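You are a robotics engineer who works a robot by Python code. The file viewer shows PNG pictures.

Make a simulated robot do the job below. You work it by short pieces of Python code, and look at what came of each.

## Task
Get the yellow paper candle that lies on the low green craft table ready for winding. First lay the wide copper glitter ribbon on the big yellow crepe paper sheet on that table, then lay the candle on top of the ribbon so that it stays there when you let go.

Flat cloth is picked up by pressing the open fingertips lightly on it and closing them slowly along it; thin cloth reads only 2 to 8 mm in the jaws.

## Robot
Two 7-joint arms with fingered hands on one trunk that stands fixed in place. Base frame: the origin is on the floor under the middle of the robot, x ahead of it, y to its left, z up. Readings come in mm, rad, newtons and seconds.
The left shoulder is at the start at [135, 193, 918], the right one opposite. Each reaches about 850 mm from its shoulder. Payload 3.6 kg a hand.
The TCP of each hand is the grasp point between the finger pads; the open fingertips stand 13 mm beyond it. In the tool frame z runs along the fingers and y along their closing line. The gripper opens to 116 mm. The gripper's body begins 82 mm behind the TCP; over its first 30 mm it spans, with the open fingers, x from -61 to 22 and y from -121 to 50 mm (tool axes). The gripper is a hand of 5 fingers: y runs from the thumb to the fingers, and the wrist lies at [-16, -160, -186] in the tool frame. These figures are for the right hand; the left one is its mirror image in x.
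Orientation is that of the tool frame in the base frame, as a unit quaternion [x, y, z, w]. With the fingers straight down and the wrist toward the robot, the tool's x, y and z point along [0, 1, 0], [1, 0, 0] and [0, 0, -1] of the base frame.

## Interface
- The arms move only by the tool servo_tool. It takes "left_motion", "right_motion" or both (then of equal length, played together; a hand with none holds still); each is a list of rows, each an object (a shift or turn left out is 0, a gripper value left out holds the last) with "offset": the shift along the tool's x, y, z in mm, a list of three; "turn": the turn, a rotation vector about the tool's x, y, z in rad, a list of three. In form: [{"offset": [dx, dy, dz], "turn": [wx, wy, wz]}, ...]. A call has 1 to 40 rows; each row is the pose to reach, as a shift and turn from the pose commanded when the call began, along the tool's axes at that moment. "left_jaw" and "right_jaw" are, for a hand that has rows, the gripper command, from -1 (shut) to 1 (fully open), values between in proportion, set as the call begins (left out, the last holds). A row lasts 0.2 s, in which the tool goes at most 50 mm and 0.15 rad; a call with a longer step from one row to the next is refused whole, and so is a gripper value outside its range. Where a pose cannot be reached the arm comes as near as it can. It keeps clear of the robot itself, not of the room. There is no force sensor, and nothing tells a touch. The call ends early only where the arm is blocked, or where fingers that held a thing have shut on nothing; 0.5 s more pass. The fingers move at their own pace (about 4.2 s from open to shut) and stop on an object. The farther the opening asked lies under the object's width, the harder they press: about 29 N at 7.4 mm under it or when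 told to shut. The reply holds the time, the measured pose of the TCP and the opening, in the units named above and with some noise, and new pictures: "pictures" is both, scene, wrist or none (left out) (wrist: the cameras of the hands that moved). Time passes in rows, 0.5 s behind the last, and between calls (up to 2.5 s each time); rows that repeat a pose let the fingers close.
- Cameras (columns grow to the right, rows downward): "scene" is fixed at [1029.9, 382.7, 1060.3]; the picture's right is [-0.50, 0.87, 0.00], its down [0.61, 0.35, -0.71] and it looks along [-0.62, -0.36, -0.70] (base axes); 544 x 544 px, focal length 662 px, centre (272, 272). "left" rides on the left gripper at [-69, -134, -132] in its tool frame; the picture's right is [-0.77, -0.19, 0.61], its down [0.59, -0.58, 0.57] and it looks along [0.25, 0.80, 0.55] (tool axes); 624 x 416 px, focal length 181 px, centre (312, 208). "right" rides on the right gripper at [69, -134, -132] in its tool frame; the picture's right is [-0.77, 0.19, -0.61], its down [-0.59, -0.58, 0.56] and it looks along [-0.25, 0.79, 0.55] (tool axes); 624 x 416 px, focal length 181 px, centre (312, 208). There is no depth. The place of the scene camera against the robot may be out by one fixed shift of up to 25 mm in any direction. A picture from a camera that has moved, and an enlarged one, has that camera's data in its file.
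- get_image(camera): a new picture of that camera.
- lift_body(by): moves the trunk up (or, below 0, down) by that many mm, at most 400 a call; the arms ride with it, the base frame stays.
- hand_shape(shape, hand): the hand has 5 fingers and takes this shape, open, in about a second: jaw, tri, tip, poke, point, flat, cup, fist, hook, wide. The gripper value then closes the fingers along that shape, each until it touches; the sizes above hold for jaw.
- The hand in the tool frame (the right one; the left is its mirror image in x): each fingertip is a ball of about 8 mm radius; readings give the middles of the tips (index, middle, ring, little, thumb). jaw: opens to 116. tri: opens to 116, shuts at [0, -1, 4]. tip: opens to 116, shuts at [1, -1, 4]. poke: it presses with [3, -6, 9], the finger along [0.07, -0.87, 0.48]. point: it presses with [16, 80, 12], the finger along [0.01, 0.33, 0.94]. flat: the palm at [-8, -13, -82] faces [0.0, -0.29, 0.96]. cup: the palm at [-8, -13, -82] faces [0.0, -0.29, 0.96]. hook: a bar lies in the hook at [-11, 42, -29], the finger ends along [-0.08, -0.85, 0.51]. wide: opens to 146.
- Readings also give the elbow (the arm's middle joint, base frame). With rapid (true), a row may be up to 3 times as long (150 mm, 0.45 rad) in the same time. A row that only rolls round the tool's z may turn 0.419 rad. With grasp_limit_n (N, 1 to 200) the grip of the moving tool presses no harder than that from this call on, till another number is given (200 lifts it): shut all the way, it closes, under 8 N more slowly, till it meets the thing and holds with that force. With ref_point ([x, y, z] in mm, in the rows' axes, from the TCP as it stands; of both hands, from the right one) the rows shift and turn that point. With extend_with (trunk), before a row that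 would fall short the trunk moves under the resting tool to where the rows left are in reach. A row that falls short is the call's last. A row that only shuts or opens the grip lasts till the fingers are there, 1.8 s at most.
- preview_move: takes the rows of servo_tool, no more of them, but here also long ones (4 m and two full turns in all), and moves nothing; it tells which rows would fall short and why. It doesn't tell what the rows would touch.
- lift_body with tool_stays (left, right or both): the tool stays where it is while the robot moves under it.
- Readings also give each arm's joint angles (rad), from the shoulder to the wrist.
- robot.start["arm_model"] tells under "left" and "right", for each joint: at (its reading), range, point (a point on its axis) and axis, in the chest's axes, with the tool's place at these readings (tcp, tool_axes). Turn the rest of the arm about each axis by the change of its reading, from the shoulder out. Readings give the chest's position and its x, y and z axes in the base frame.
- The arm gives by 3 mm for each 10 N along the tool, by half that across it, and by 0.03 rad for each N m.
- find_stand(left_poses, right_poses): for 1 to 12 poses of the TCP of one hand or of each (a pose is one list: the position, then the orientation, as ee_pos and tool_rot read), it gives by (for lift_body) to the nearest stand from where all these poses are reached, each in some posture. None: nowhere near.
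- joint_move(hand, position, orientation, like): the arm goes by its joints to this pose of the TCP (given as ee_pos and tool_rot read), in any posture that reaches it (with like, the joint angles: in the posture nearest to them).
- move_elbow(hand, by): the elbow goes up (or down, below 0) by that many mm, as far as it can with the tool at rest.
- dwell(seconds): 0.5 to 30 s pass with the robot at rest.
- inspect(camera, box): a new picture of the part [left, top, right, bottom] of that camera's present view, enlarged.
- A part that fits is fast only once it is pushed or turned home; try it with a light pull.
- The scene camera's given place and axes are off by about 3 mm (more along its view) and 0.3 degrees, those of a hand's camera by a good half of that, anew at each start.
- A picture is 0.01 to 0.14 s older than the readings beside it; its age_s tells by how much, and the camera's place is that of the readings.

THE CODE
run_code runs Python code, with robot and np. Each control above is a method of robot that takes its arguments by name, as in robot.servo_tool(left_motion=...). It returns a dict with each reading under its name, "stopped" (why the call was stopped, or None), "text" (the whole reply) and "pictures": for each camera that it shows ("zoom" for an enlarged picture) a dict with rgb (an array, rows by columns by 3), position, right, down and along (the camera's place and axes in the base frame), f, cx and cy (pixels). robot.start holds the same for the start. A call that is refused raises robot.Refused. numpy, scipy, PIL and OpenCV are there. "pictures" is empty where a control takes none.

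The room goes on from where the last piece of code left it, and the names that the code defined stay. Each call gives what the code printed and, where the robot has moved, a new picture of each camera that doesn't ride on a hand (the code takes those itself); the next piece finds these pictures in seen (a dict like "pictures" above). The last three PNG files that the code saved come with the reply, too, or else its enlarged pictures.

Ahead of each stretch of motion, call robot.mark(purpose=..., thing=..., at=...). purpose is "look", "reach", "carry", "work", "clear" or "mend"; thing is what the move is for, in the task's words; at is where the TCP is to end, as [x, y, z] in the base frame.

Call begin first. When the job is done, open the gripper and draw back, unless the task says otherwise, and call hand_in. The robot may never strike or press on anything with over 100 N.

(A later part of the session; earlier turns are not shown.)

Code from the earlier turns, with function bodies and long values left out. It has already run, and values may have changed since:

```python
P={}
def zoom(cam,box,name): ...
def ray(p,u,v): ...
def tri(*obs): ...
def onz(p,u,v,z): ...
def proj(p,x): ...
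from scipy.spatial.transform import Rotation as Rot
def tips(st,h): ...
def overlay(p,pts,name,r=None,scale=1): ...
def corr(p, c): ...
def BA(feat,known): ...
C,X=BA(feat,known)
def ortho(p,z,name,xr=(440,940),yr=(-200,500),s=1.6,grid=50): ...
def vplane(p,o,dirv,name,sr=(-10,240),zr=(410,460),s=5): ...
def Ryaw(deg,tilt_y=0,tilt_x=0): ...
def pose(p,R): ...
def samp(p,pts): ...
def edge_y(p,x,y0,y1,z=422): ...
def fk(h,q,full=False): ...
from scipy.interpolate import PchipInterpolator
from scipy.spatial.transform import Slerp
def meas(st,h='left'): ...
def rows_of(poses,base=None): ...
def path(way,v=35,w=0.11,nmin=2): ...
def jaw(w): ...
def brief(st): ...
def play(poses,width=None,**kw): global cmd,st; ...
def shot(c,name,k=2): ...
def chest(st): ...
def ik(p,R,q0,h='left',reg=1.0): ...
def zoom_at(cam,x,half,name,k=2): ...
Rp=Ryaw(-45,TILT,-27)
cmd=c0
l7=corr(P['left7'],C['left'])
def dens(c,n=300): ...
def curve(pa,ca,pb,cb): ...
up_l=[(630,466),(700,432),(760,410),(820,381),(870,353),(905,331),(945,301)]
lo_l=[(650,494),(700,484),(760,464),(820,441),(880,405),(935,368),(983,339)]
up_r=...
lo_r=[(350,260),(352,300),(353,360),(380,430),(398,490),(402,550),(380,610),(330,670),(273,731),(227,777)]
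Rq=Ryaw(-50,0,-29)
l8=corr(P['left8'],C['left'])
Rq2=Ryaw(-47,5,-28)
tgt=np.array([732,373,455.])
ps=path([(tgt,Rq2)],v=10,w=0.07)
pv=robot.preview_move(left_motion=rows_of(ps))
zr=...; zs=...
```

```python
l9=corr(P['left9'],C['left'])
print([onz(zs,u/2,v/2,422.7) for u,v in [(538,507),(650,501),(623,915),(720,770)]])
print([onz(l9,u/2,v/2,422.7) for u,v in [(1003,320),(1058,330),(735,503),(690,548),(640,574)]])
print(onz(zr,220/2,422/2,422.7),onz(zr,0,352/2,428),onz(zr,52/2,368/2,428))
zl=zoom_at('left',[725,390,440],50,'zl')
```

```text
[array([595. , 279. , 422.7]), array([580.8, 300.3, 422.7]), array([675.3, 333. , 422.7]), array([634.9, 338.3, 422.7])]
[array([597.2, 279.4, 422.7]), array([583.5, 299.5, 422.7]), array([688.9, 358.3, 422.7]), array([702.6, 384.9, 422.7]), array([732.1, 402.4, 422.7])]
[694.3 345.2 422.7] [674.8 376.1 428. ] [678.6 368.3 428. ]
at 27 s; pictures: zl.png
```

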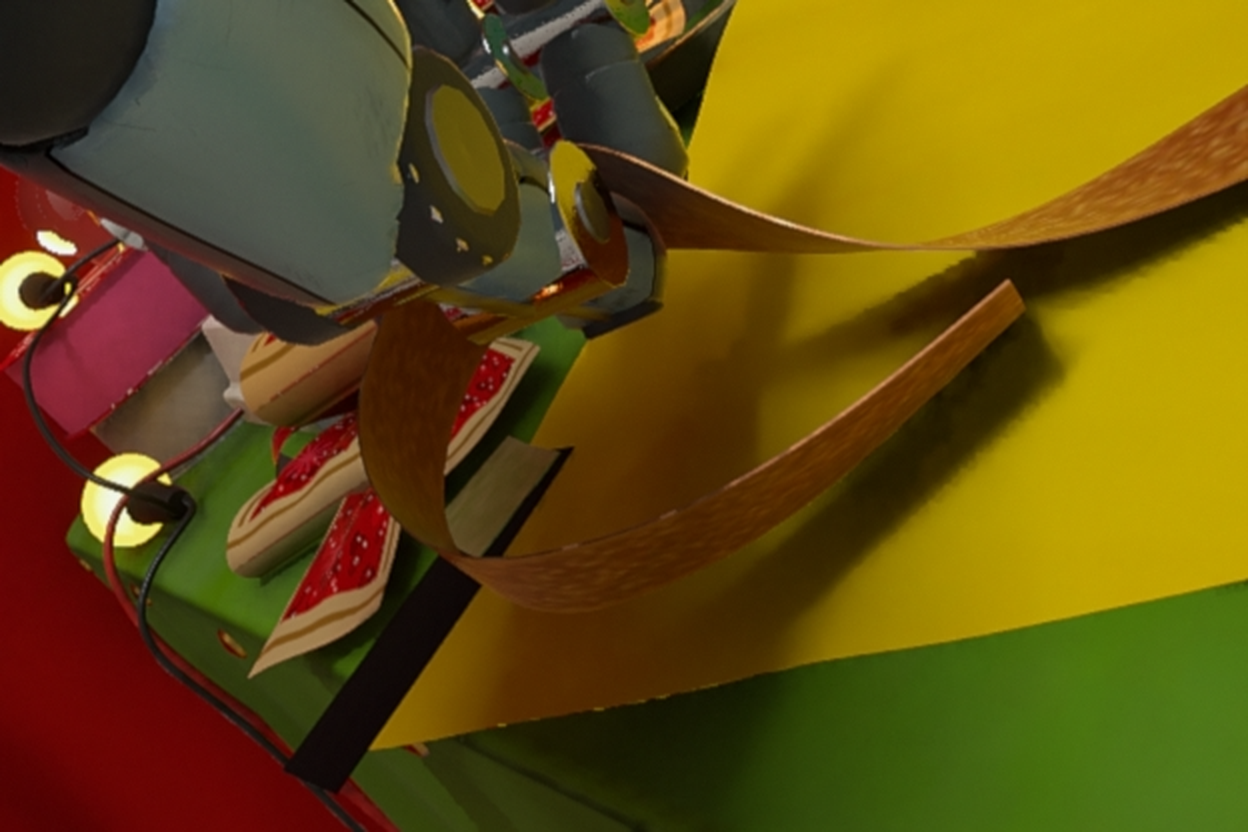

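```python
tgt=np.array([740,353,452.])
robot.mark(purpose='carry',thing='wide copper glitter ribbon',at=tgt.tolist())
play(path([(tgt,Ryaw(-44,5,-29))],v=8,w=0.07))
zl=zoom_at('left',[715,360,440],70,'zl0')
robot.mark(purpose='clear',thing='wide copper glitter ribbon',at=[715,378,490])
play([cmd]*2,width=40,grasp_limit_n=6)
zl=zoom_at('left',[715,360,440],70,'zl');zr=zoom_at('right',[680,310,460],75,'zr')
```

```text
stopped None t 28.2
{'left_ee_pos': [739.9, 353.3, 450.0], 'left_tool_rot': [0.887, 0.387, 0.135, 0.215], 'left_width': 13.2, 'left_fingertips': [[-8.1, 8.2, 2.8], [10.1, 9.7, 3.8], [27.0, 6.4, -1.1], [42.5, 10.4, -15.3], [0.9, -5.2, 1.6]], 'left_joint angles': [0.935, 1.215, -0.716, 0.932, 0.04, 0.852, 1.019], 'left_elbow': [333.4, 446.0, 676.8]}
tips [[740.8, 341.5, 450.9], [754.2, 353.9, 452.1], [761.4, 369.8, 456.0], [768.5, 382.8, 471.5], [737.9, 356.7, 446.1]]
err [-0.1  0.3 -2. ] [-0.003  0.002 -0.003]
stopped None t 29.7
{'left_ee_pos': [739.9, 353.5, 450.1], 'left_tool_rot': [0.887, 0.387, 0.135, 0.215], 'left_width': 41.2, 'left_fingertips': [[-8.2, 27.0, 5.0], [9.6, 27.9, 5.2], [27.0, 28.3, -1.3], [43.7, 31.1, -16.1], [-0.2, -28.3, 5.3]], 'left_joint angles': [0.935, 1.215, -0.716, 0.932, 0.04, 0.853, 1.019], 'left_elbow': [333.4, 446.0, 676.8]}
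tips [[753.4, 329.6, 458.3], [765.9, 342.2, 459.8], [775.1, 356.7, 466.9], [781.9, 371.5, 482.4], [724.1, 369.1, 431.7]]
err [-0.1  0.5 -1.9] [-0.003  0.002 -0.003]
at 30 s; pictures: scene, zl0.png, zl.png, zr.png
```

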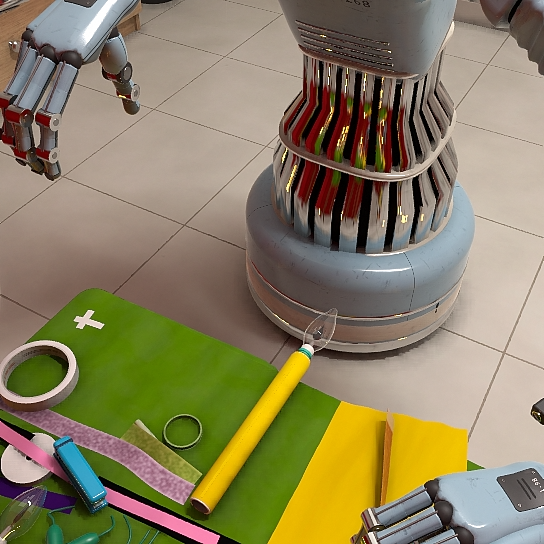

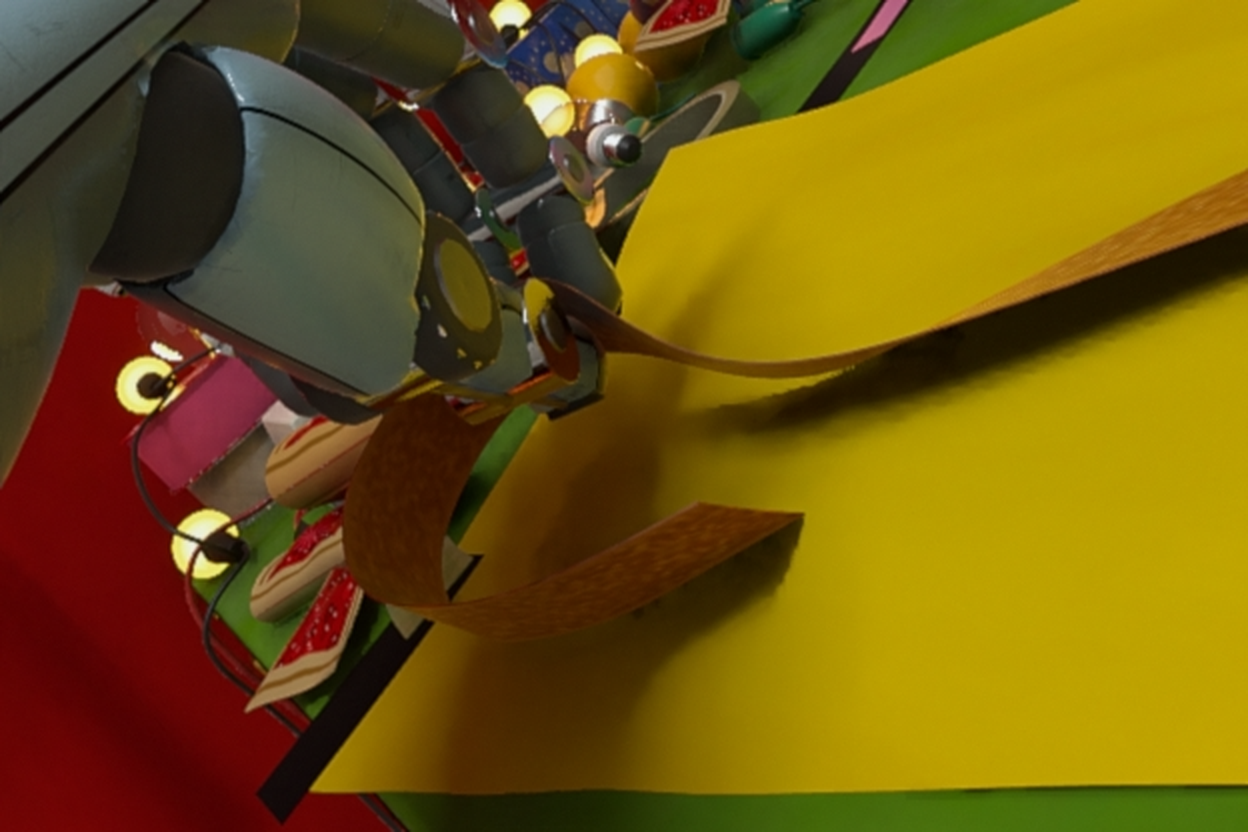

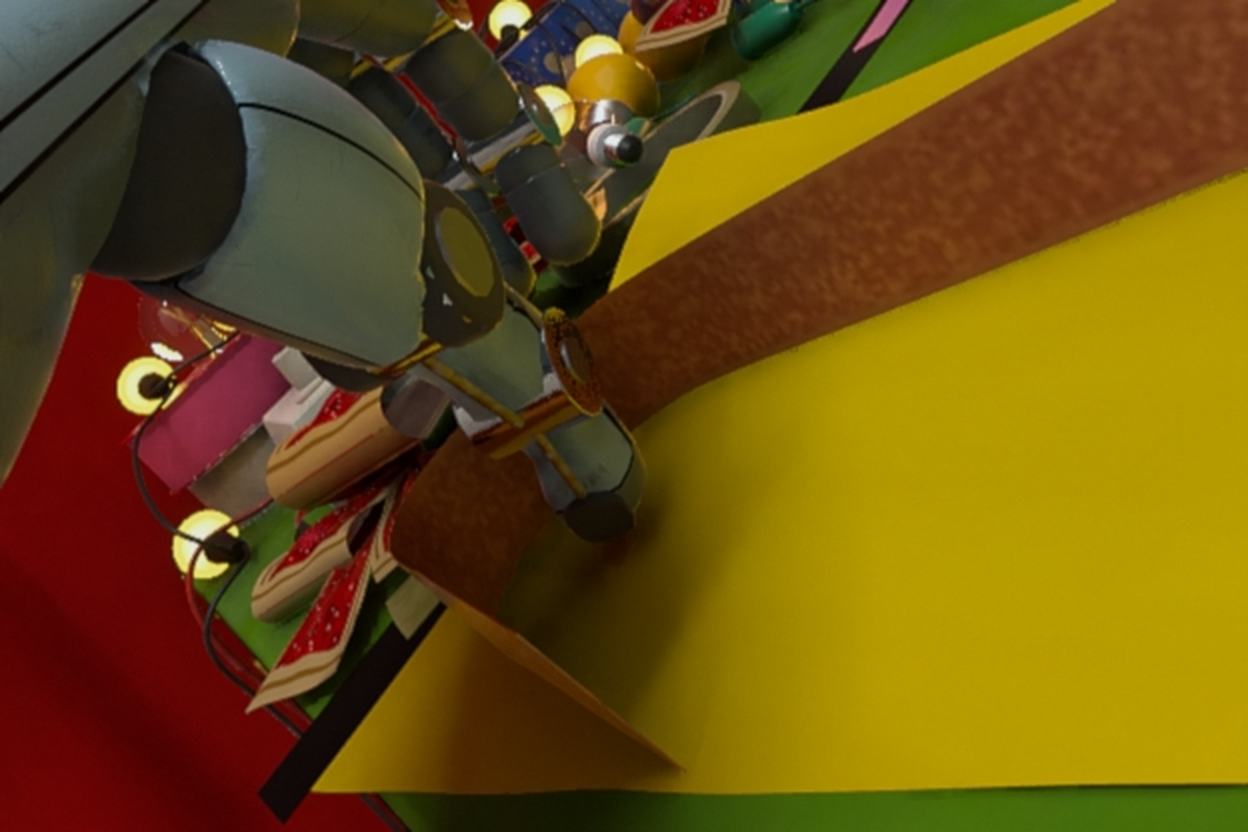

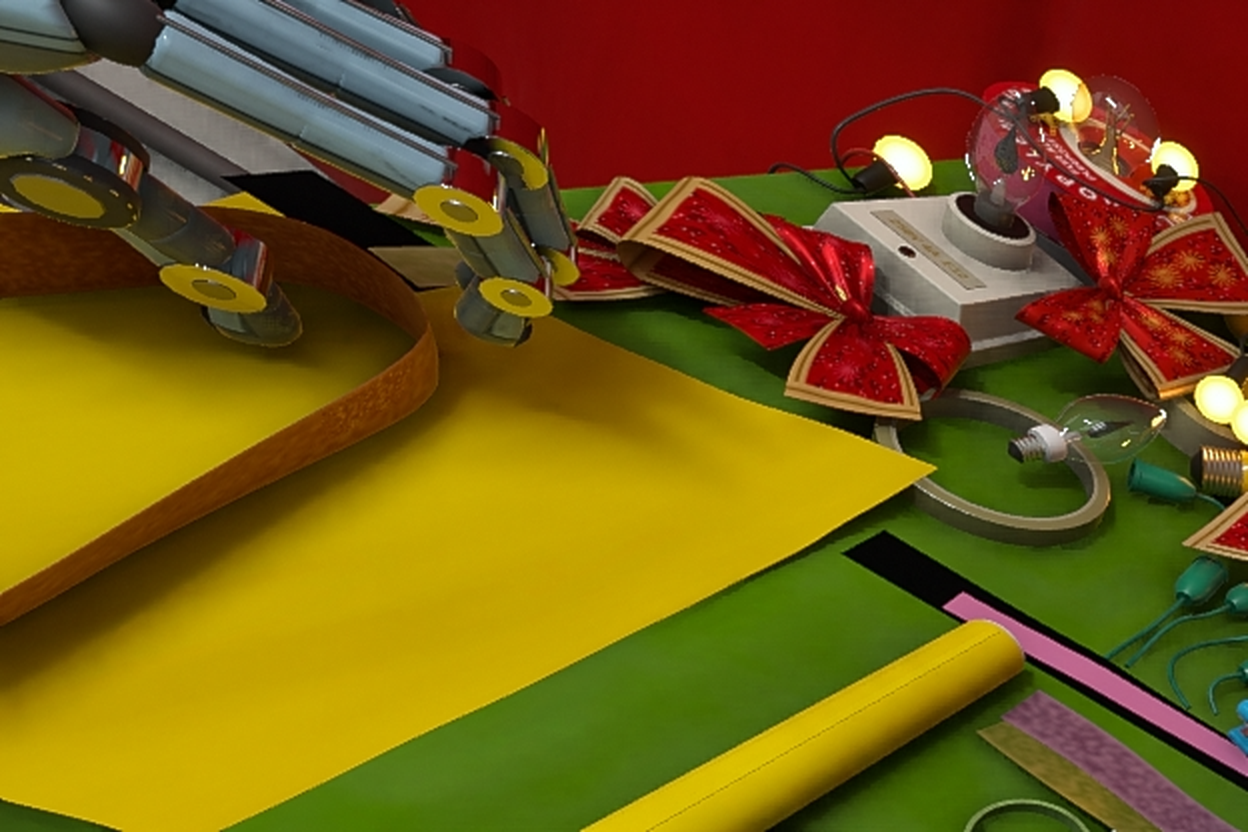

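```python
print([onz(zl,u/2,v/2,422.5).tolist() for u,v in [(1248,170),(900,305),(700,385),(640,425),(550,520),(500,600),(685,772)]])
print([onz(zr,u/2,v/2,422.5).tolist() for u,v in [(0,626),(200,520),(330,455),(410,415),(438,380),(410,335),(340,293),(280,283),(150,286),(0,297)]])
print([onz(zr,u/2,v/2,446.5).tolist() for u,v in [(0,594),(200,478),(330,405),(410,350),(428,320),(400,275),(340,235),(230,207),(0,211)]])
zs=zoom_at('scene',[670,310,450],110,'zs');P['left10']=shot('left','left10')
ortho(zr,422.5,'o_r',xr=(560,860),yr=(200,450),s=3,grid=20)
```

```text
[[641.6, 304.4, 422.5], [695.1, 319.6, 422.5], [742.5, 334.0, 422.5], [755.0, 344.0, 422.5], [762.3, 368.7, 422.5], [757.1, 387.0, 422.5], [676.6, 398.6, 422.5]]
[[613.9, 298.5, 422.5], [664.4, 314.3, 422.5], [704.2, 325.7, 422.5], [732.7, 333.9, 422.5], [750.9, 345.3, 422.5], [760.6, 365.4, 422.5], [759.4, 386.8, 422.5], [749.4, 393.9, 422.5], [721.9, 398.5, 422.5], [692.2, 400.4, 422.5]]
[[611.0, 287.8, 446.5], [662.4, 307.1, 446.5], [703.9, 322.0, 446.5], [737.3, 336.6, 446.5], [751.7, 347.1, 446.5], [761.2, 366.7, 446.5], [761.3, 385.7, 446.5], [746.2, 400.6, 446.5], [700.9, 404.9, 446.5]]
at 30 s; pictures: zs.png, left10.png, o_r.png
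```

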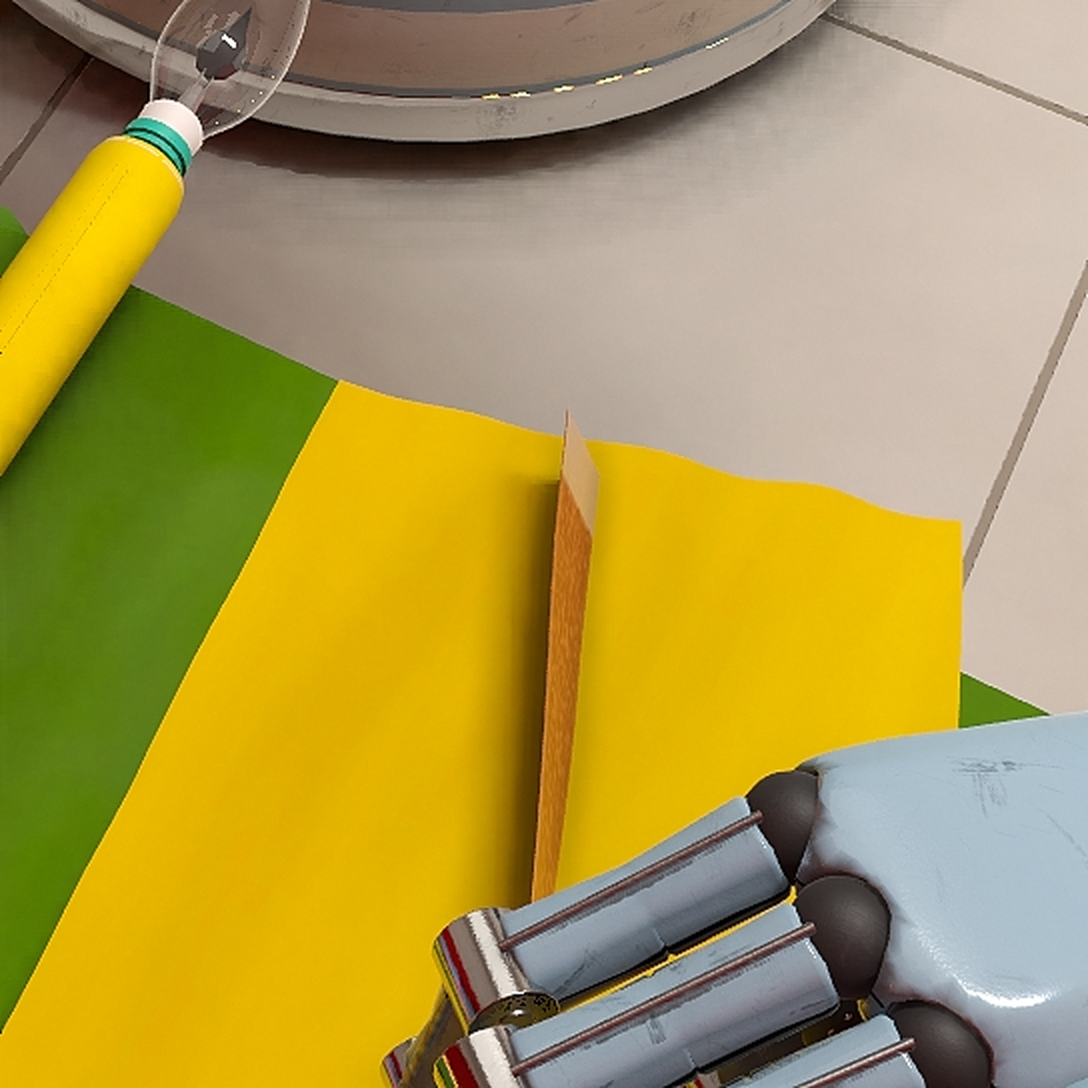

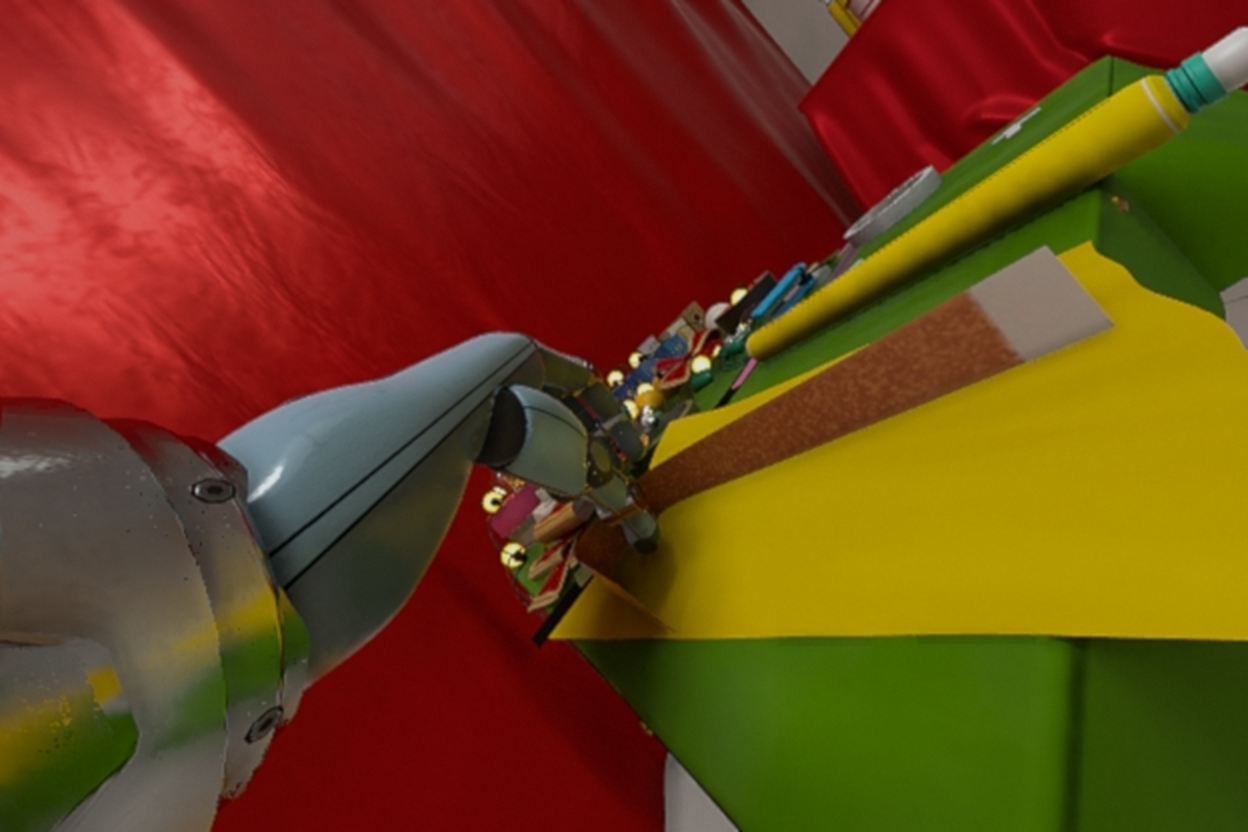

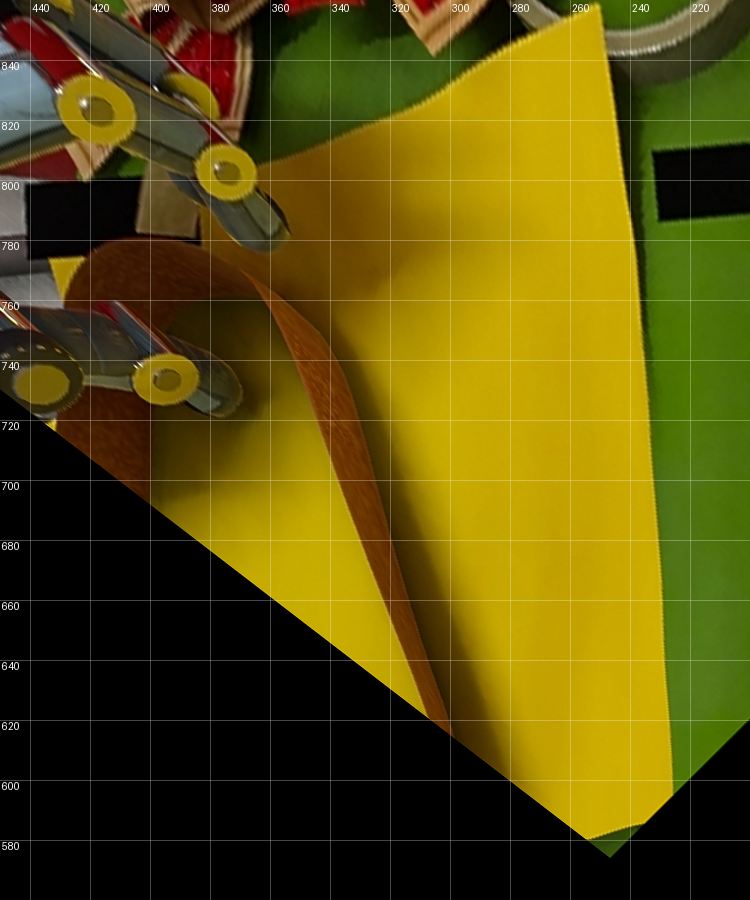

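```python
from scipy.optimize import minimize
l10=corr(P['left10'],C['left'])
t0=onz(l10,1115/2,324/2,422.5);print(t0,tri((zs,567/2,408/2),(l10,1046/2,246/2)))
pts=np.array([t0[:2],[641.6,304.4],[695.1,319.6],[725,328.5],[742.5,335.5],[753.5,345],[761,366],[759,386.8],[749.4,393.9],[721.9,398.5],[692.2,399.5],[676.6,399]])
t=np.concatenate([[0],np.cumsum(np.linalg.norm(np.diff(pts,axis=0),axis=1))]);print(t.round())
from scipy.interpolate import CubicSpline
N=26;Lr=t[-1];h=Lr/N;nd=CubicSpline(t,pts)(np.linspace(0,Lr,N+1));th=np.unwrap(np.arctan2(*np.diff(nd,axis=0).T[::-1]));rest=np.diff(th);print(np.degrees(rest).round())
def chain(x):
    R=Rot.from_euler('ZYX',x[3:6]).as_matrix();p=x[:3]*50;Ps=[];ax=[];org=[]
    a0=[np.array([0,0,1.]),np.array([-np.sin(x[3]),np.cos(x[3]),0]),R[:,0].copy()];Rs=[]
    for i in range(N):
        org.append(p)
        if i:
            b,tw=x[6+i-1],x[6+N-1+i-1];ab=R[:,1];c,s=np.cos(b),np.sin(b);R=R@np.array([[c,0,s],[0,1,0],[-s,0,c]])
            at=R[:,0];c,s=np.cos(tw),np.sin(tw);R=R@np.array([[1,0,0],[0,c,-s],[0,s,c]]);ax.append((ab,at))
        q=p+h*R[:,0];w=12.5*R[:,1];Ps.append([p+w,p-w,q+w,q-w]);p=q;Rs.append(R)
    return np.array(Ps),np.array(ax),np.array(org),a0,Rs
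def energy(x,rest,B,Cc,con=None):
    Ps,ax,org,a0,_=chain(x);z=Ps[...,2];pen=np.minimum(z,0);kc=40
    db=x[6:5+N]-rest;tw=x[5+N:]
    E=h/4*z.sum()+.5*kc*(pen**2).sum()+.5*B/h*(db@db)+.5*Cc/h*(tw@tw)
    Gd=np.zeros_like(Ps);Gd[...,2]=h/4+kc*pen;Ec=0
    if con is not None:
        ii,val=con;d=(z[ii,0]-z[ii,1]).mean()-val;Ec=.5*500*d*d;Gd[ii,0,2]+=500*d/len(ii);Gd[ii,1,2]-=500*d/len(ii)
    Fs=np.cumsum(Gd.sum(1)[::-1],0)[::-1];M=np.cumsum(np.cross(Ps,Gd).sum(1)[::-1],0)[::-1]-np.cross(org,Fs)
    g=np.concatenate([Fs[0]*50,[a@M[0] for a in a0],(ax[:,0]*M[1:]).sum(1)+B/h*db,(ax[:,1]*M[1:]).sum(1)+Cc/h*tw])
    return (E+Ec)/1e4,g/1e4
def solve(x,*a): return minimize(energy,x,args=a,jac=True,method='BFGS',options={'maxiter':1500,'gtol':1e-4}).x
rest_old=rest.copy();rest_old[:15]=np.minimum(rest_old[:15],0.03);rest_old[:12]=0
for nm,rs in [('old',rest_old),('new',rest)]:
  for B in [4e4,8e4,1.5e5]:
    x=np.zeros(6+2*(N-1));x[6:5+N]=rest;x[4]=-0.27
    x=solve(x,rs,B,1.38e5);Ps=chain(x)[0];print(nm,B,'height',Ps[...,2].max().round(1),'len',np.ptp(Ps[...,0]).round(),Ps[8:,0,2].round())
    E0=energy(x,rs,B,1.38e5)[0];o=[]
    for a in [10,20,30,45,60,80]:
        x=solve(x,rs,B,1.38e5,(np.arange(13,20),25*np.sin(np.radians(a))));o.append(round(energy(x,rs,B,1.38e5)[0]-E0,3))
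    print('   barrier',np.array(o))
```

```text
[582.5 283.8 422.5] (array([584.7, 278.3, 447.8]), [0.3, 0.3])
[  0.  63. 118. 149. 168. 183. 205. 226. 238. 266. 296. 311.]
[-2. -1. -1. -1. -1. -0. -0. -0.  0.  0.  0.  1.  6. 14. 20. 17. 10. 24.
 38. 19. 10.  2.  0.  2.  3.]
old 40000.0 height 1.1 len 311.0 [-0. -0. -0. -0. -0. -0.  0.  0. -0.  1. -0. -1.  0.  1.  1.  1.  0. -0.]
   barrier [0.031 0.079 0.129 0.202 0.266 0.235]
old 80000.0 height 3.4 len 311.0 [-0. -0. -0. -0. -0.  0.  1.  1. -0.  1. -0. -1.  1.  3.  3.  3.  2.  1.]
   barrier [0.028 0.078 0.128 0.194 0.125 0.118]
old 150000.0 height 51.8 len 293.0 [-0. -0.  0.  0.  1.  1.  1.  1. -0. -0. -1. -0.  6. 13. 21. 29. 36. 44.]
   barrier [ 0.033  0.073  0.067  0.029 -0.012 -0.022]
new 40000.0 height 31.7 len 117.0 [26. 32. 31. 27. 20. 13.  6.  1. -1. -0.  4. 16. 23. 24. 20. 15. 10.  5.]
   barrier [ 0.023  0.05   0.071  0.087 -0.441 -0.474]
new 80000.0 height 3.1 len 311.0 [-0. -0.  0.  0.  1.  0. -0. -0.  0.  1.  0. -1.  1.  2.  3.  3.  2.  0.]
   barrier [0.036 0.086 0.137 0.132 0.118 0.065]
new 150000.0 height 49.5 len 294.0 [ 0.  1.  1.  2.  2.  1.  0. -1. -0.  0. -1. -0.  5. 13. 20. 28. 35. 42.]
   barrier [ 0.039 -0.041 -0.036 -0.047 -0.071 -0.14 ]
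at 30 s; pictures: none, as the robot has not moved
```

```python
def jacP(x):
    Ps,ax,org,a0,Rs=chain(x);J=np.zeros((N,4,3,len(x)));J[...,:3]=50*np.eye(3)
    for k in range(3): J[...,3+k]=np.cross(a0[k],Ps-org[0])
    for i in range(1,N):
        J[i:,:,:,5+i]=np.cross(ax[i-1,0],Ps[i:]-org[i]);J[i:,:,:,4+N+i]=np.cross(ax[i-1,1],Ps[i:]-org[i])
    return Ps,J
def solve(x,rs,B,Cc,con=None,it=150):
    lam=.3
    for k in range(it):
        E,g=energy(x,rs,B,Cc,con);Ps,J=jacP(x);Jz=J[:,:,2][Ps[...,2]<0.01];Ja=J.reshape(-1,len(x))
        H=40*Jz.T@Jz+np.diag([0]*6+[B/h]*(N-1)+[Cc/h]*(N-1))
        if con is not None: v=(J[con[0],0,2]-J[con[0],1,2]).mean(0);H+=500*np.outer(v,v)
        for _ in range(12):
            dx=-np.linalg.solve(H+lam*Ja.T@Ja,g*1e4)
            if np.abs(Ja@dx).max()<3 and energy(x+dx,rs,B,Cc,con)[0]<E: x=x+dx;lam=max(lam/3,1e-4);break
            lam*=3
        else: break
        if np.abs(Ja@dx).max()<1e-3 and lam<.01: break
    return x
fold=np.zeros(N-1);fold[10:13]=np.radians(-9);fold[14:20]=np.radians([10,17,35,70,55,20])
for nm,rs in [('old',rest_old),('new',rest)]:
  for B in [4e4,8e4,1.5e5]:
    x=np.zeros(6+2*(N-1));x[6:5+N]=fold;x[2]=-chain(x)[0][...,2].min()/50
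    x=solve(x,rs,B,1.38e5);Ps=chain(x)[0];print(nm,B,'height',Ps[...,2].max().round(1),'len',np.ptp(Ps[...,0]).round(),Ps[6:,0,2].round())
    E0=energy(x,rs,B,1.38e5)[0];o=[]
    for a in [5,10,20,30,40,50]:
        x=solve(x,rs,B,1.38e5,(np.arange(13,20),25*np.sin(np.radians(a))),80);o.append(round(energy(x,rs,B,1.38e5)[0]-E0,3))
    print('   barrier',np.array(o))
```

```text
old 40000.0 height 23.6 len 216.0 [-0. -0. -0. -0. -0.  0.  2.  5. 10. 16. 22. 24. 21. 10.  1. -1. -0. -0.
 -0. -0.]
   barrier [0.003 0.011 0.042 0.077 0.105 0.114]
old 80000.0 height 27.8 len 214.0 [-0. -0. -0. -0.  1.  3.  7. 12. 17. 23. 28. 28. 24. 13.  3. -0. -0. -0.
 -0. -0.]
   barrier [0.002 0.008 0.028 0.05  0.054 0.017]
old 150000.0 height 32.1 len 212.0 [-0. -0.  1.  2.  5.  9. 14. 19. 24. 29. 32. 31. 25. 14.  4. -0. -1. -0.
 -0. -0.]
   barrier [ 0.001  0.001  0.003 -0.004 -0.046 -0.101]
new 40000.0 height 26.0 len 210.0 [-0. -0. -0. -0. -0.  1.  5. 11. 17. 23. 26. 25. 18.  7. -0. -1. -0. -0.
 -0. -0.]
   barrier [0.003 0.012 0.042 0.076 0.1   0.11 ]
new 80000.0 height 32.1 len 205.0 [-0. -0. -0.  1.  3.  7. 13. 19. 26. 31. 32. 28. 20.  8.  1. -1. -0. -0.
 -0. -0.]
   barrier [0.002 0.007 0.027 0.049 0.056 0.045]
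new 150000.0 height 37.6 len 201.0 [-0.  1.  3.  5. 10. 15. 21. 28. 34. 38. 36. 31. 21.  9.  2. -1. -0. -0.
 -0. -0.]
   barrier [ 0.     0.002  0.009  0.013 -0.001 -0.029]
at 30 s; pictures: none, as the robot has not moved
```

```python
import time
Bm,Cm,mu=5e4,1.38e5,0.8;KI=14
def clamp_pts(p,R,a=12,b=10,c=-8):
    Rc=np.array([[1,0,0],[0,0,-1],[0,1,0.]]).T
    Rc=Rot.from_euler('y',a,degrees=True).as_matrix()@Rc@Rot.from_euler('XY',[-b,c],degrees=True).as_matrix()
    o=np.array([-5,1.,2]);loc=np.array([[-h/2,12.5,0],[-h/2,-12.5,0],[h/2,12.5,0],[h/2,-12.5,0]])
    return p+(o+loc@Rc.T)@R.T
Kd=np.array([0]*6+[Bm/h]*(N-1)+[Cm/h]*(N-1));xr=np.concatenate([np.zeros(6),rest,np.zeros(N-1)])
def step(x,cp_,kcl=300,it=30,fn=None):
    P0=chain(x)[0].reshape(-1,3);kc=30;lam=.01
    if fn is None: fn=-kc*np.minimum(P0[:,2],0)
    def En(x,Pp):
        d=np.sqrt(((Pp-P0)[:,:2]**2).sum(1)+.03**2)
        return h/4*Pp[:,2].sum()+.5*kc*(np.minimum(Pp[:,2],0)**2).sum()+.5*Kd@(x-xr)**2+mu*fn@d+(.5*kcl*((Pp[4*KI:4*KI+4]-cp_)**2).sum() if kcl else 0)+.5*.02*((Pp-P0)**2).sum()
    for k in range(it):
        Ps,J=jacP(x);Pp=Ps.reshape(-1,3);J=J.reshape(-1,len(x));dd=(Pp-P0);d=np.sqrt((dd[:,:2]**2).sum(1)+.03**2)
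        Gd=.02*dd;W=np.full_like(Pp,.02);Gd[:,2]+=h/4+kc*np.minimum(Pp[:,2],0);W[:,2]+=kc*(Pp[:,2]<0)
        Gd[:,:2]+=(mu*fn/d)[:,None]*dd[:,:2];W[:,:2]+=(mu*fn/d)[:,None]
        if kcl: Gd[4*KI:4*KI+4]+=kcl*(Pp[4*KI:4*KI+4]-cp_);W[4*KI:4*KI+4]+=kcl
        g=J.T@Gd.ravel()+Kd*(x-xr);H=(J.T*W.ravel())@J+np.diag(Kd);dx=-np.linalg.solve(H,g);E=En(x,Pp);al=1
        while al>.01 and En(x+al*dx,chain(x+al*dx)[0].reshape(-1,3))>E: al/=2.5
        x=x+al*dx
        if np.abs(J@dx).max()<.03: break
    return x,.5*fn+.5*np.minimum(-kc*np.minimum(chain(x)[0].reshape(-1,3)[:,2],0),80)
Z0=np.array([0,0,422.5])
def show(x,nm):
    Ps,_,_,_,Rs=chain(x);roll=[int(np.degrees(np.arctan2(Rs[i][2,1],Rs[i][2,2]))) for i in (0,6,11,14,17,22,25)]
    print(nm,'tail',Ps[0,:2].mean(0).round(),'s72',Ps[6,:2].mean(0).round(),'apex',Ps[19,:2].mean(0).round(),'end',Ps[-1,2:].mean(0).round(),'roll',roll)
def run(state,a,b,ds=3,**kw):
    x,fn=state;n=int(max(np.linalg.norm(np.array(b[0])-a[0])/ds,Rot.from_matrix(a[1].T@b[1]).magnitude()/.04))+1;s=Slerp([0,1],Rot.from_matrix([a[1],b[1]]))
    for u in list(np.arange(1,n+1)/n)+[1,1]: x,fn=step(x,clamp_pts(np.array(a[0])*(1-u)+u*np.array(b[0])-Z0,s(u).as_matrix(),**kw),fn=fn,it=15)
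    return x,fn
def release(state,n=25):
    x,fn=state
    for i in range(n): x,fn=step(x,None,0,fn=fn,it=15)
    return x,fn
T=time.time()
xs=xr.copy();xs[:3]=np.array([nd[0,0],nd[0,1],12.5])/50;xs[3]=th[0];xs[5]=np.pi/2
stand=release((xs,None),3);show(stand[0],'stand')
def trial(way,**kw):
    s=stand;prev=([750,341.5,437],Ryaw(-45,-12,10))
    for w in way: s=run(s,prev,w,**kw);prev=w;show(s[0],str(w[0]))
    s=release(s);show(s[0],'released');return s
g0=([750,341.5,441],Ryaw(-45,3,-29))
_=trial([g0,([709,376,487],Ryaw(-50,0,-29)),([733,373.5,456],Ryaw(-47,5,-28)),([740,353,450],Ryaw(-44,5,-29))])
print(time.time()-T)
```

```text
stand tail [583. 284.  12.] s72 [650. 307.  12.] apex [758. 387.  12.] end [677. 398.  12.] roll [89, 89, 89, 90, 90, 89, 89]
[750, 341.5, 441] tail [581. 302.   2.] s72 [651. 318.   5.] apex [757. 387.  14.] end [677. 402.  12.] roll [9, 22, 56, 53, 83, 102, 103]
[709, 376, 487] tail [585. 277.   4.] s72 [632. 331.  10.] apex [723. 418.  51.] end [668. 401.   4.] roll [20, 36, 48, 50, 39, 134, 152]
[733, 373.5, 456] tail [584. 293.  -0.] s72 [647. 328.   0.] apex [743. 417.  26.] end [670. 402.   9.] roll [0, 2, 37, 53, 59, 126, 134]
[740, 353, 450] tail [583. 294.   4.] s72 [648. 325.   6.] apex [748. 398.  22.] end [671. 404.  10.] roll [19, 31, 70, 53, 68, 115, 121]
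released tail [583. 295.   1.] s72 [647. 326.   4.] apex [753. 412.  12.] end [672. 401.  13.] roll [5, 19, 48, 71, 86, 101, 101]
2.4796595573425293
at 30 s; pictures: none, as the robot has not moved
```

```python
cands={
'A':[g0,([735,310,515],Ryaw(-55,3,-33)),([738,322,485],Ryaw(-52,3,-35)),([738,365,447],Ryaw(-47,5,-35))],
'B':[g0,([745,295,500],Ryaw(-52,3,-33)),([745,305,470],Ryaw(-50,3,-35)),([735,360,447],Ryaw(-45,5,-35))],
'C':[g0,([745,290,470],Ryaw(-50,3,-35)),([732,362,447],Ryaw(-43,5,-35))],
'D':[g0,([730,295,520],Ryaw(-52,3,-35)),([738,310,470],Ryaw(-48,3,-35)),([735,360,447],Ryaw(-43,5,-35))],
'E':[g0,([740,290,500],Ryaw(-48,3,-35)),([732,362,447],Ryaw(-43,5,-35))],
}
for mu in [0.5,1.0]:
  for k,wy in cands.items():
    print('==',k,mu);_=trial(wy)
```

```text
== A 0.5
[750, 341.5, 441] tail [581. 302.   0.] s72 [651. 319.   3.] apex [757. 386.  14.] end [677. 404.  12.] roll [1, 14, 49, 53, 82, 104, 105]
[735, 310, 515] tail [598. 303.  -0.] s72 [666. 308.  17.] apex [740. 349.  70.] end [691. 373.   7.] roll [1, 25, 57, 46, 51, 94, 87]
[738, 322, 485] tail [594. 297.  -0.] s72 [664. 313.   1.] apex [756. 363.  52.] end [694. 377.   6.] roll [0, 9, 68, 45, 45, 120, 138]
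[738, 365, 447] tail [595. 270.  -0.] s72 [655. 309.  -0.] apex [757. 406.  21.] end [690. 373.   5.] roll [0, 0, 16, 46, 45, 149, 154]
released tail [595. 270.  -0.] s72 [655. 309.   1.] apex [765. 401.  15.] end [688. 381.  10.] roll [0, 5, 29, 50, 67, 125, 127]
== B 0.5
[750, 341.5, 441] tail [581. 302.   0.] s72 [651. 319.   3.] apex [757. 386.  14.] end [677. 404.  12.] roll [1, 14, 49, 53, 82, 104, 105]
[745, 295, 500] tail [602. 305.  -0.] s72 [672. 302.   8.] apex [750. 336.  60.] end [694. 371.   9.] roll [0, 20, 69, 47, 60, 93, 88]
[745, 305, 470] tail [590. 295.  -0.] s72 [662. 301.   0.] apex [763. 347.  40.] end [698. 375.   7.] roll [0, 3, 63, 45, 53, 116, 131]
[735, 360, 447] tail [604. 248.  -0.] s72 [658. 294.  -0.] apex [754. 402.  23.] end [689. 368.   5.] roll [0, 0, 19, 45, 43, 151, 157]
released tail [604. 248.  -0.] s72 [659. 294.   0.] apex [762. 398.  17.] end [688. 373.   9.] roll [0, 3, 24, 44, 59, 132, 135]
== C 0.5
[750, 341.5, 441] tail [581. 302.   0.] s72 [651. 319.   3.] apex [757. 386.  14.] end [677. 404.  12.] roll [1, 14, 49, 53, 82, 104, 105]
[745, 290, 470] tail [590. 319.   1.] s72 [661. 309.   3.] apex [755. 333.  35.] end [693. 383.   9.] roll [4, 18, 82, 46, 72, 109, 113]
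[732, 362, 447] tail [602. 248.  -0.] s72 [656. 295.  -0.] apex [750. 404.  24.] end [682. 378.   6.] roll [0, 0, 18, 45, 47, 142, 149]
released tail [602. 249.  -0.] s72 [657. 295.   2.] apex [759. 401.  15.] end [681. 384.  11.] roll [0, 8, 33, 55, 73, 114, 116]
== D 0.5
[750, 341.5, 441] tail [581. 302.   0.] s72 [651. 319.   3.] apex [757. 386.  14.] end [677. 404.  12.] roll [1, 14, 49, 53, 82, 104, 105]
[730, 295, 520] tail [600. 302.  -0.] s72 [667. 300.  19.] apex [734. 333.  74.] end [694. 359.   6.] roll [1, 28, 65, 44, 44, 82, 69]
[738, 310, 470] tail [585. 289.  -0.] s72 [656. 302.   1.] apex [760. 351.  44.] end [699. 365.   6.] roll [0, 5, 67, 45, 44, 120, 141]
[735, 360, 447] tail [602. 251.  -0.] s72 [658. 296.  -0.] apex [752. 401.  21.] end [692. 357.   3.] roll [0, 0, 17, 45, 38, 159, 164]
released tail [608. 247.  -0.] s72 [657. 300.  -0.] apex [753. 407.  13.] end [689. 363.   0.] roll [0, 0, 0, 1, 7, 179, 179]
== E 0.5
[750, 341.5, 441] tail [581. 302.   0.] s72 [651. 319.   3.] apex [757. 386.  14.] end [677. 404.  12.] roll [1, 14, 49, 53, 82, 104, 105]
[740, 290, 500] tail [600. 306.  -0.] s72 [670. 300.   7.] apex [744. 332.  60.] end [692. 371.   8.] roll [0, 21, 75, 45, 58, 82, 71]
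[732, 362, 447] tail [598. 254.  -0.] s72 [654. 299.  -0.] apex [752. 404.  25.] end [689. 373.   5.] roll [0, 0, 16, 46, 43, 148, 154]
released tail [598. 255.  -0.] s72 [655. 299.   1.] apex [763. 398.  16.] end [687. 380.  10.] roll [0, 6, 29, 49, 66, 123, 126]
== A 1.0
[750, 341.5, 441] tail [581. 302.   3.] s72 [651. 318.   5.] apex [757. 387.  14.] end [677. 402.  12.] roll [13, 25, 58, 53, 83, 101, 103]
[735, 310, 515] tail [597. 306.  -0.] s72 [664. 309.  19.] apex [738. 348.  70.] end [690. 377.   8.] roll [0, 24, 58, 46, 53, 88, 79]
[738, 322, 485] tail [596. 305.  -0.] s72 [668. 313.  -0.] apex [756. 363.  52.] end [694. 382.   6.] roll [0, 1, 60, 44, 46, 117, 134]
[738, 365, 447] tail [597. 283.  11.] s72 [667. 295.  11.] apex [759. 406.  24.] end [692. 381.   5.] roll [111, 107, 65, 45, 43, 149, 156]
released tail [596. 286.  12.] s72 [667. 299.  12.] apex [772. 392.  12.] end [698. 372.  12.] roll [91, 90, 89, 90, 90, 91, 94]
== B 1.0
[750, 341.5, 441] tail [581. 302.   3.] s72 [651. 318.   5.] apex [757. 387.  14.] end [677. 402.  12.] roll [13, 25, 58, 53, 83, 101, 103]
[745, 295, 500] tail [601. 311.  -0.] s72 [671. 304.  10.] apex [748. 336.  59.] end [695. 376.   9.] roll [0, 21, 70, 47, 62, 86, 78]
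[745, 305, 470] tail [600. 310.  -0.] s72 [672. 305.  -0.] apex [763. 347.  40.] end [700. 381.   7.] roll [0, 0, 78, 44, 54, 114, 128]
[735, 360, 447] tail [596. 291.  12.] s72 [668. 285.  11.] apex [759. 401.  27.] end [695. 380.   4.] roll [109, 99, 58, 45, 40, 150, 158]
released tail [596. 294.  12.] s72 [668. 289.  12.] apex [774. 384.  12.] end [700. 371.  12.] roll [93, 89, 90, 90, 90, 90, 94]
== C 1.0
[750, 341.5, 441] tail [581. 302.   3.] s72 [651. 318.   5.] apex [757. 387.  14.] end [677. 402.  12.] roll [13, 25, 58, 53, 83, 101, 103]
[745, 290, 470] tail [587. 316.   4.] s72 [659. 310.   6.] apex [753. 334.  35.] end [695. 389.  10.] roll [19, 33, 90, 47, 76, 104, 105]
[732, 362, 447] tail [586. 288.  11.] s72 [658. 296.  11.] apex [755. 403.  28.] end [689. 390.   6.] roll [114, 108, 73, 45, 45, 140, 149]
released tail [586. 293.  12.] s72 [657. 300.  12.] apex [769. 389.  12.] end [694. 383.  12.] roll [92, 89, 89, 90, 90, 90, 93]
== D 1.0
[750, 341.5, 441] tail [581. 302.   3.] s72 [651. 318.   5.] apex [757. 387.  14.] end [677. 402.  12.] roll [13, 25, 58, 53, 83, 101, 103]
[730, 295, 520] tail [599. 307.  -0.] s72 [665. 301.  21.] apex [734. 333.  74.] end [695. 363.   6.] roll [1, 28, 66, 44, 45, 76, 62]
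[738, 310, 470] tail [598. 305.  -0.] s72 [670. 304.  -0.] apex [760. 352.  45.] end [700. 369.   6.] roll [0, 0, 109, 44, 44, 117, 139]
[735, 360, 447] tail [596. 285.  12.] s72 [668. 286.  11.] apex [756. 401.  25.] end [697. 366.   3.] roll [110, 101, 62, 45, 36, 159, 166]
released tail [596. 289.  12.] s72 [667. 290.  12.] apex [774. 384.  12.] end [704. 358.  12.] roll [93, 89, 90, 90, 90, 91, 95]
== E 1.0
[750, 341.5, 441] tail [581. 302.   3.] s72 [651. 318.   5.] apex [757. 387.  14.] end [677. 402.  12.] roll [13, 25, 58, 53, 83, 101, 103]
[740, 290, 500] tail [599. 312.  -0.] s72 [668. 302.   9.] apex [742. 331.  59.] end [692. 375.   8.] roll [0, 22, 77, 46, 60, 76, 63]
[732, 362, 447] tail [594. 285.  11.] s72 [666. 286.  11.] apex [755. 403.  28.] end [693. 381.   4.] roll [110, 101, 60, 45, 40, 149, 158]
released tail [594. 289.  12.] s72 [666. 290.  12.] apex [772. 387.  12.] end [699. 373.  12.] roll [93, 89, 90, 90, 90, 90, 94]
at 30 s; pictures: none, as the robot has not moved
```

```python
hist=[g0,([720,330,620],Ryaw(-45,18,-27)),([693.7,327.5,605],Ryaw(-45,18,-27)),([692,268,577],Rp),([703,298,535],Rp),([717,338,486.6],Rp),([709,376,487.3],Ryaw(-50,0,-29)),([733,373.5,456],Ryaw(-47,5,-28)),([740,353,450],Ryaw(-44,5,-29))]
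print('obs: hang tail (603,321,38) end (665,365,92); 7: tail (612,228,5) roll155 end (678,348,3); 8: tail (598,270,6) roll 27 end (679,368,3); 9: tail (588,290) end (682,365,7)')
for mu,kw in [(0.3,{}),(0.6,{}),(1.0,{}),(0.6,dict(a=15,b=10,c=-2)),(0.6,dict(a=15,b=20,c=-2))]:
    print('==',mu,kw);_=trial(hist,**kw)
```

```text
obs: hang tail (603,321,38) end (665,365,92); 7: tail (612,228,5) roll155 end (678,348,3); 8: tail (598,270,6) roll 27 end (679,368,3); 9: tail (588,290) end (682,365,7)
== 0.3 {}
[750, 341.5, 441] tail [582. 301.  -0.] s72 [652. 318.   1.] apex [758. 386.  13.] end [678. 406.  12.] roll [0, 5, 36, 53, 82, 107, 108]
[720, 330, 620] tail [662. 337.  36.] s72 [682. 325. 104.] apex [710. 363. 172.] end [687. 339.  95.] roll [77, 88, 62, 49, 29, 126, 129]
[693.7, 327.5, 605] tail [636. 334.  21.] s72 [656. 322.  89.] apex [684. 361. 157.] end [661. 336.  80.] roll [77, 88, 62, 49, 29, 126, 129]
[692, 268, 577] tail [630. 296.   3.] s72 [646. 263.  65.] apex [682. 301. 129.] end [659. 277.  53.] roll [135, 100, 66, 49, 29, 126, 128]
[703, 298, 535] tail [621. 317.   4.] s72 [644. 264.  34.] apex [692. 331.  87.] end [669. 307.  11.] roll [156, 88, 55, 49, 29, 125, 128]
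[717, 338, 486.6] tail [583. 330.   6.] s72 [646. 296.   9.] apex [706. 374.  43.] end [671. 315.   3.] roll [147, 128, 70, 51, 42, 147, 157]
[709, 376, 487.3] tail [559. 330.   9.] s72 [627. 326.  19.] apex [706. 408.  37.] end [672. 344.   3.] roll [132, 99, 70, 50, 43, 153, 160]
[733, 373.5, 456] tail [572. 325.   5.] s72 [643. 332.   7.] apex [726. 410.  15.] end [671. 350.   7.] roll [156, 143, 94, 52, 64, 143, 146]
[740, 353, 450] tail [573. 329.   0.] s72 [644. 329.   3.] apex [738. 395.  17.] end [667. 357.  10.] roll [176, 161, 115, 52, 68, 128, 131]
released tail [573. 339.  12.] s72 [645. 339.  12.] apex [743. 391.  12.] end [672. 350.  12.] roll [99, 97, 92, 89, 89, 91, 91]
== 0.6 {}
[750, 341.5, 441] tail [581. 302.   1.] s72 [651. 319.   4.] apex [757. 386.  14.] end [677. 403.  12.] roll [5, 18, 53, 53, 83, 103, 104]
[720, 330, 620] tail [662. 337.  36.] s72 [682. 325. 104.] apex [710. 363. 172.] end [687. 339.  95.] roll [77, 88, 62, 49, 29, 126, 129]
[693.7, 327.5, 605] tail [636. 334.  21.] s72 [656. 322.  89.] apex [684. 361. 157.] end [661. 336.  80.] roll [77, 88, 62, 49, 29, 126, 129]
[692, 268, 577] tail [631. 296.   3.] s72 [647. 263.  65.] apex [682. 301. 129.] end [659. 277.  53.] roll [136, 100, 65, 49, 29, 126, 128]
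[703, 298, 535] tail [630. 294.   3.] s72 [645. 247.  41.] apex [692. 331.  87.] end [669. 306.  11.] roll [157, 60, 48, 49, 29, 126, 128]
[717, 338, 486.6] tail [616. 277.   9.] s72 [678. 252.  19.] apex [706. 373.  43.] end [671. 315.   3.] roll [129, 87, 60, 50, 42, 147, 158]
[709, 376, 487.3] tail [598. 267.   6.] s72 [635. 329.  10.] apex [704. 406.  36.] end [672. 341.   3.] roll [26, 41, 54, 49, 45, 153, 160]
[733, 373.5, 456] tail [586. 289.  -0.] s72 [648. 326.   0.] apex [724. 408.  14.] end [671. 346.   7.] roll [0, 2, 37, 52, 67, 141, 144]
[740, 353, 450] tail [583. 291.   1.] s72 [649. 321.   3.] apex [736. 394.  16.] end [666. 355.  10.] roll [3, 16, 55, 53, 73, 123, 126]
released tail [591. 274.  11.] s72 [656. 307.  11.] apex [737. 397.  12.] end [672. 348.  12.] roll [116, 110, 99, 90, 88, 94, 94]
== 1.0 {}
[750, 341.5, 441] tail [581. 302.   3.] s72 [651. 318.   5.] apex [757. 387.  14.] end [677. 402.  12.] roll [13, 25, 58, 53, 83, 101, 103]
[720, 330, 620] tail [662. 337.  36.] s72 [682. 325. 104.] apex [710. 363. 172.] end [687. 339.  95.] roll [77, 88, 62, 49, 29, 126, 129]
[693.7, 327.5, 605] tail [636. 334.  21.] s72 [656. 322.  89.] apex [684. 361. 157.] end [661. 336.  80.] roll [77, 88, 62, 49, 29, 126, 129]
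[692, 268, 577] tail [632. 297.   3.] s72 [647. 263.  65.] apex [682. 301. 129.] end [659. 277.  53.] roll [137, 101, 65, 49, 29, 126, 128]
[703, 298, 535] tail [631. 294.   3.] s72 [645. 247.  41.] apex [692. 331.  87.] end [669. 306.  11.] roll [157, 59, 48, 49, 29, 126, 128]
[717, 338, 486.6] tail [621. 280.  10.] s72 [678. 251.  20.] apex [706. 374.  43.] end [671. 315.   3.] roll [128, 83, 58, 50, 42, 147, 158]
[709, 376, 487.3] tail [610. 261.   7.] s72 [637. 327.  10.] apex [704. 406.  36.] end [672. 341.   3.] roll [31, 45, 59, 49, 46, 153, 160]
[733, 373.5, 456] tail [583. 296.  -0.] s72 [645. 332.   2.] apex [723. 408.  15.] end [671. 346.   8.] roll [0, 10, 47, 53, 70, 136, 139]
[740, 353, 450] tail [584. 295.   8.] s72 [647. 328.   9.] apex [735. 395.  16.] end [667. 352.  11.] roll [37, 47, 85, 53, 76, 117, 120]
released tail [588. 287.  12.] s72 [651. 321.  12.] apex [735. 399.  12.] end [671. 347.  12.] roll [87, 88, 92, 90, 89, 92, 92]
== 0.6 {'a': 15, 'b': 10, 'c': -2}
Traceback (most recent call last):
  File "code34", line 5, in <module>
    print('==',mu,kw);_=trial(hist,**kw)
                        ~~~~~^^^^^^^^^^^
  File "code32", line 43, in trial
    for w in way: s=run(s,prev,w,**kw);prev=w;show(s[0],str(w[0]))
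                    ~~~^^^^^^^^^^^^^^^
TypeError: run() got multiple values for argument 'a'
at 30 s; pictures: none, as the robot has not moved
```

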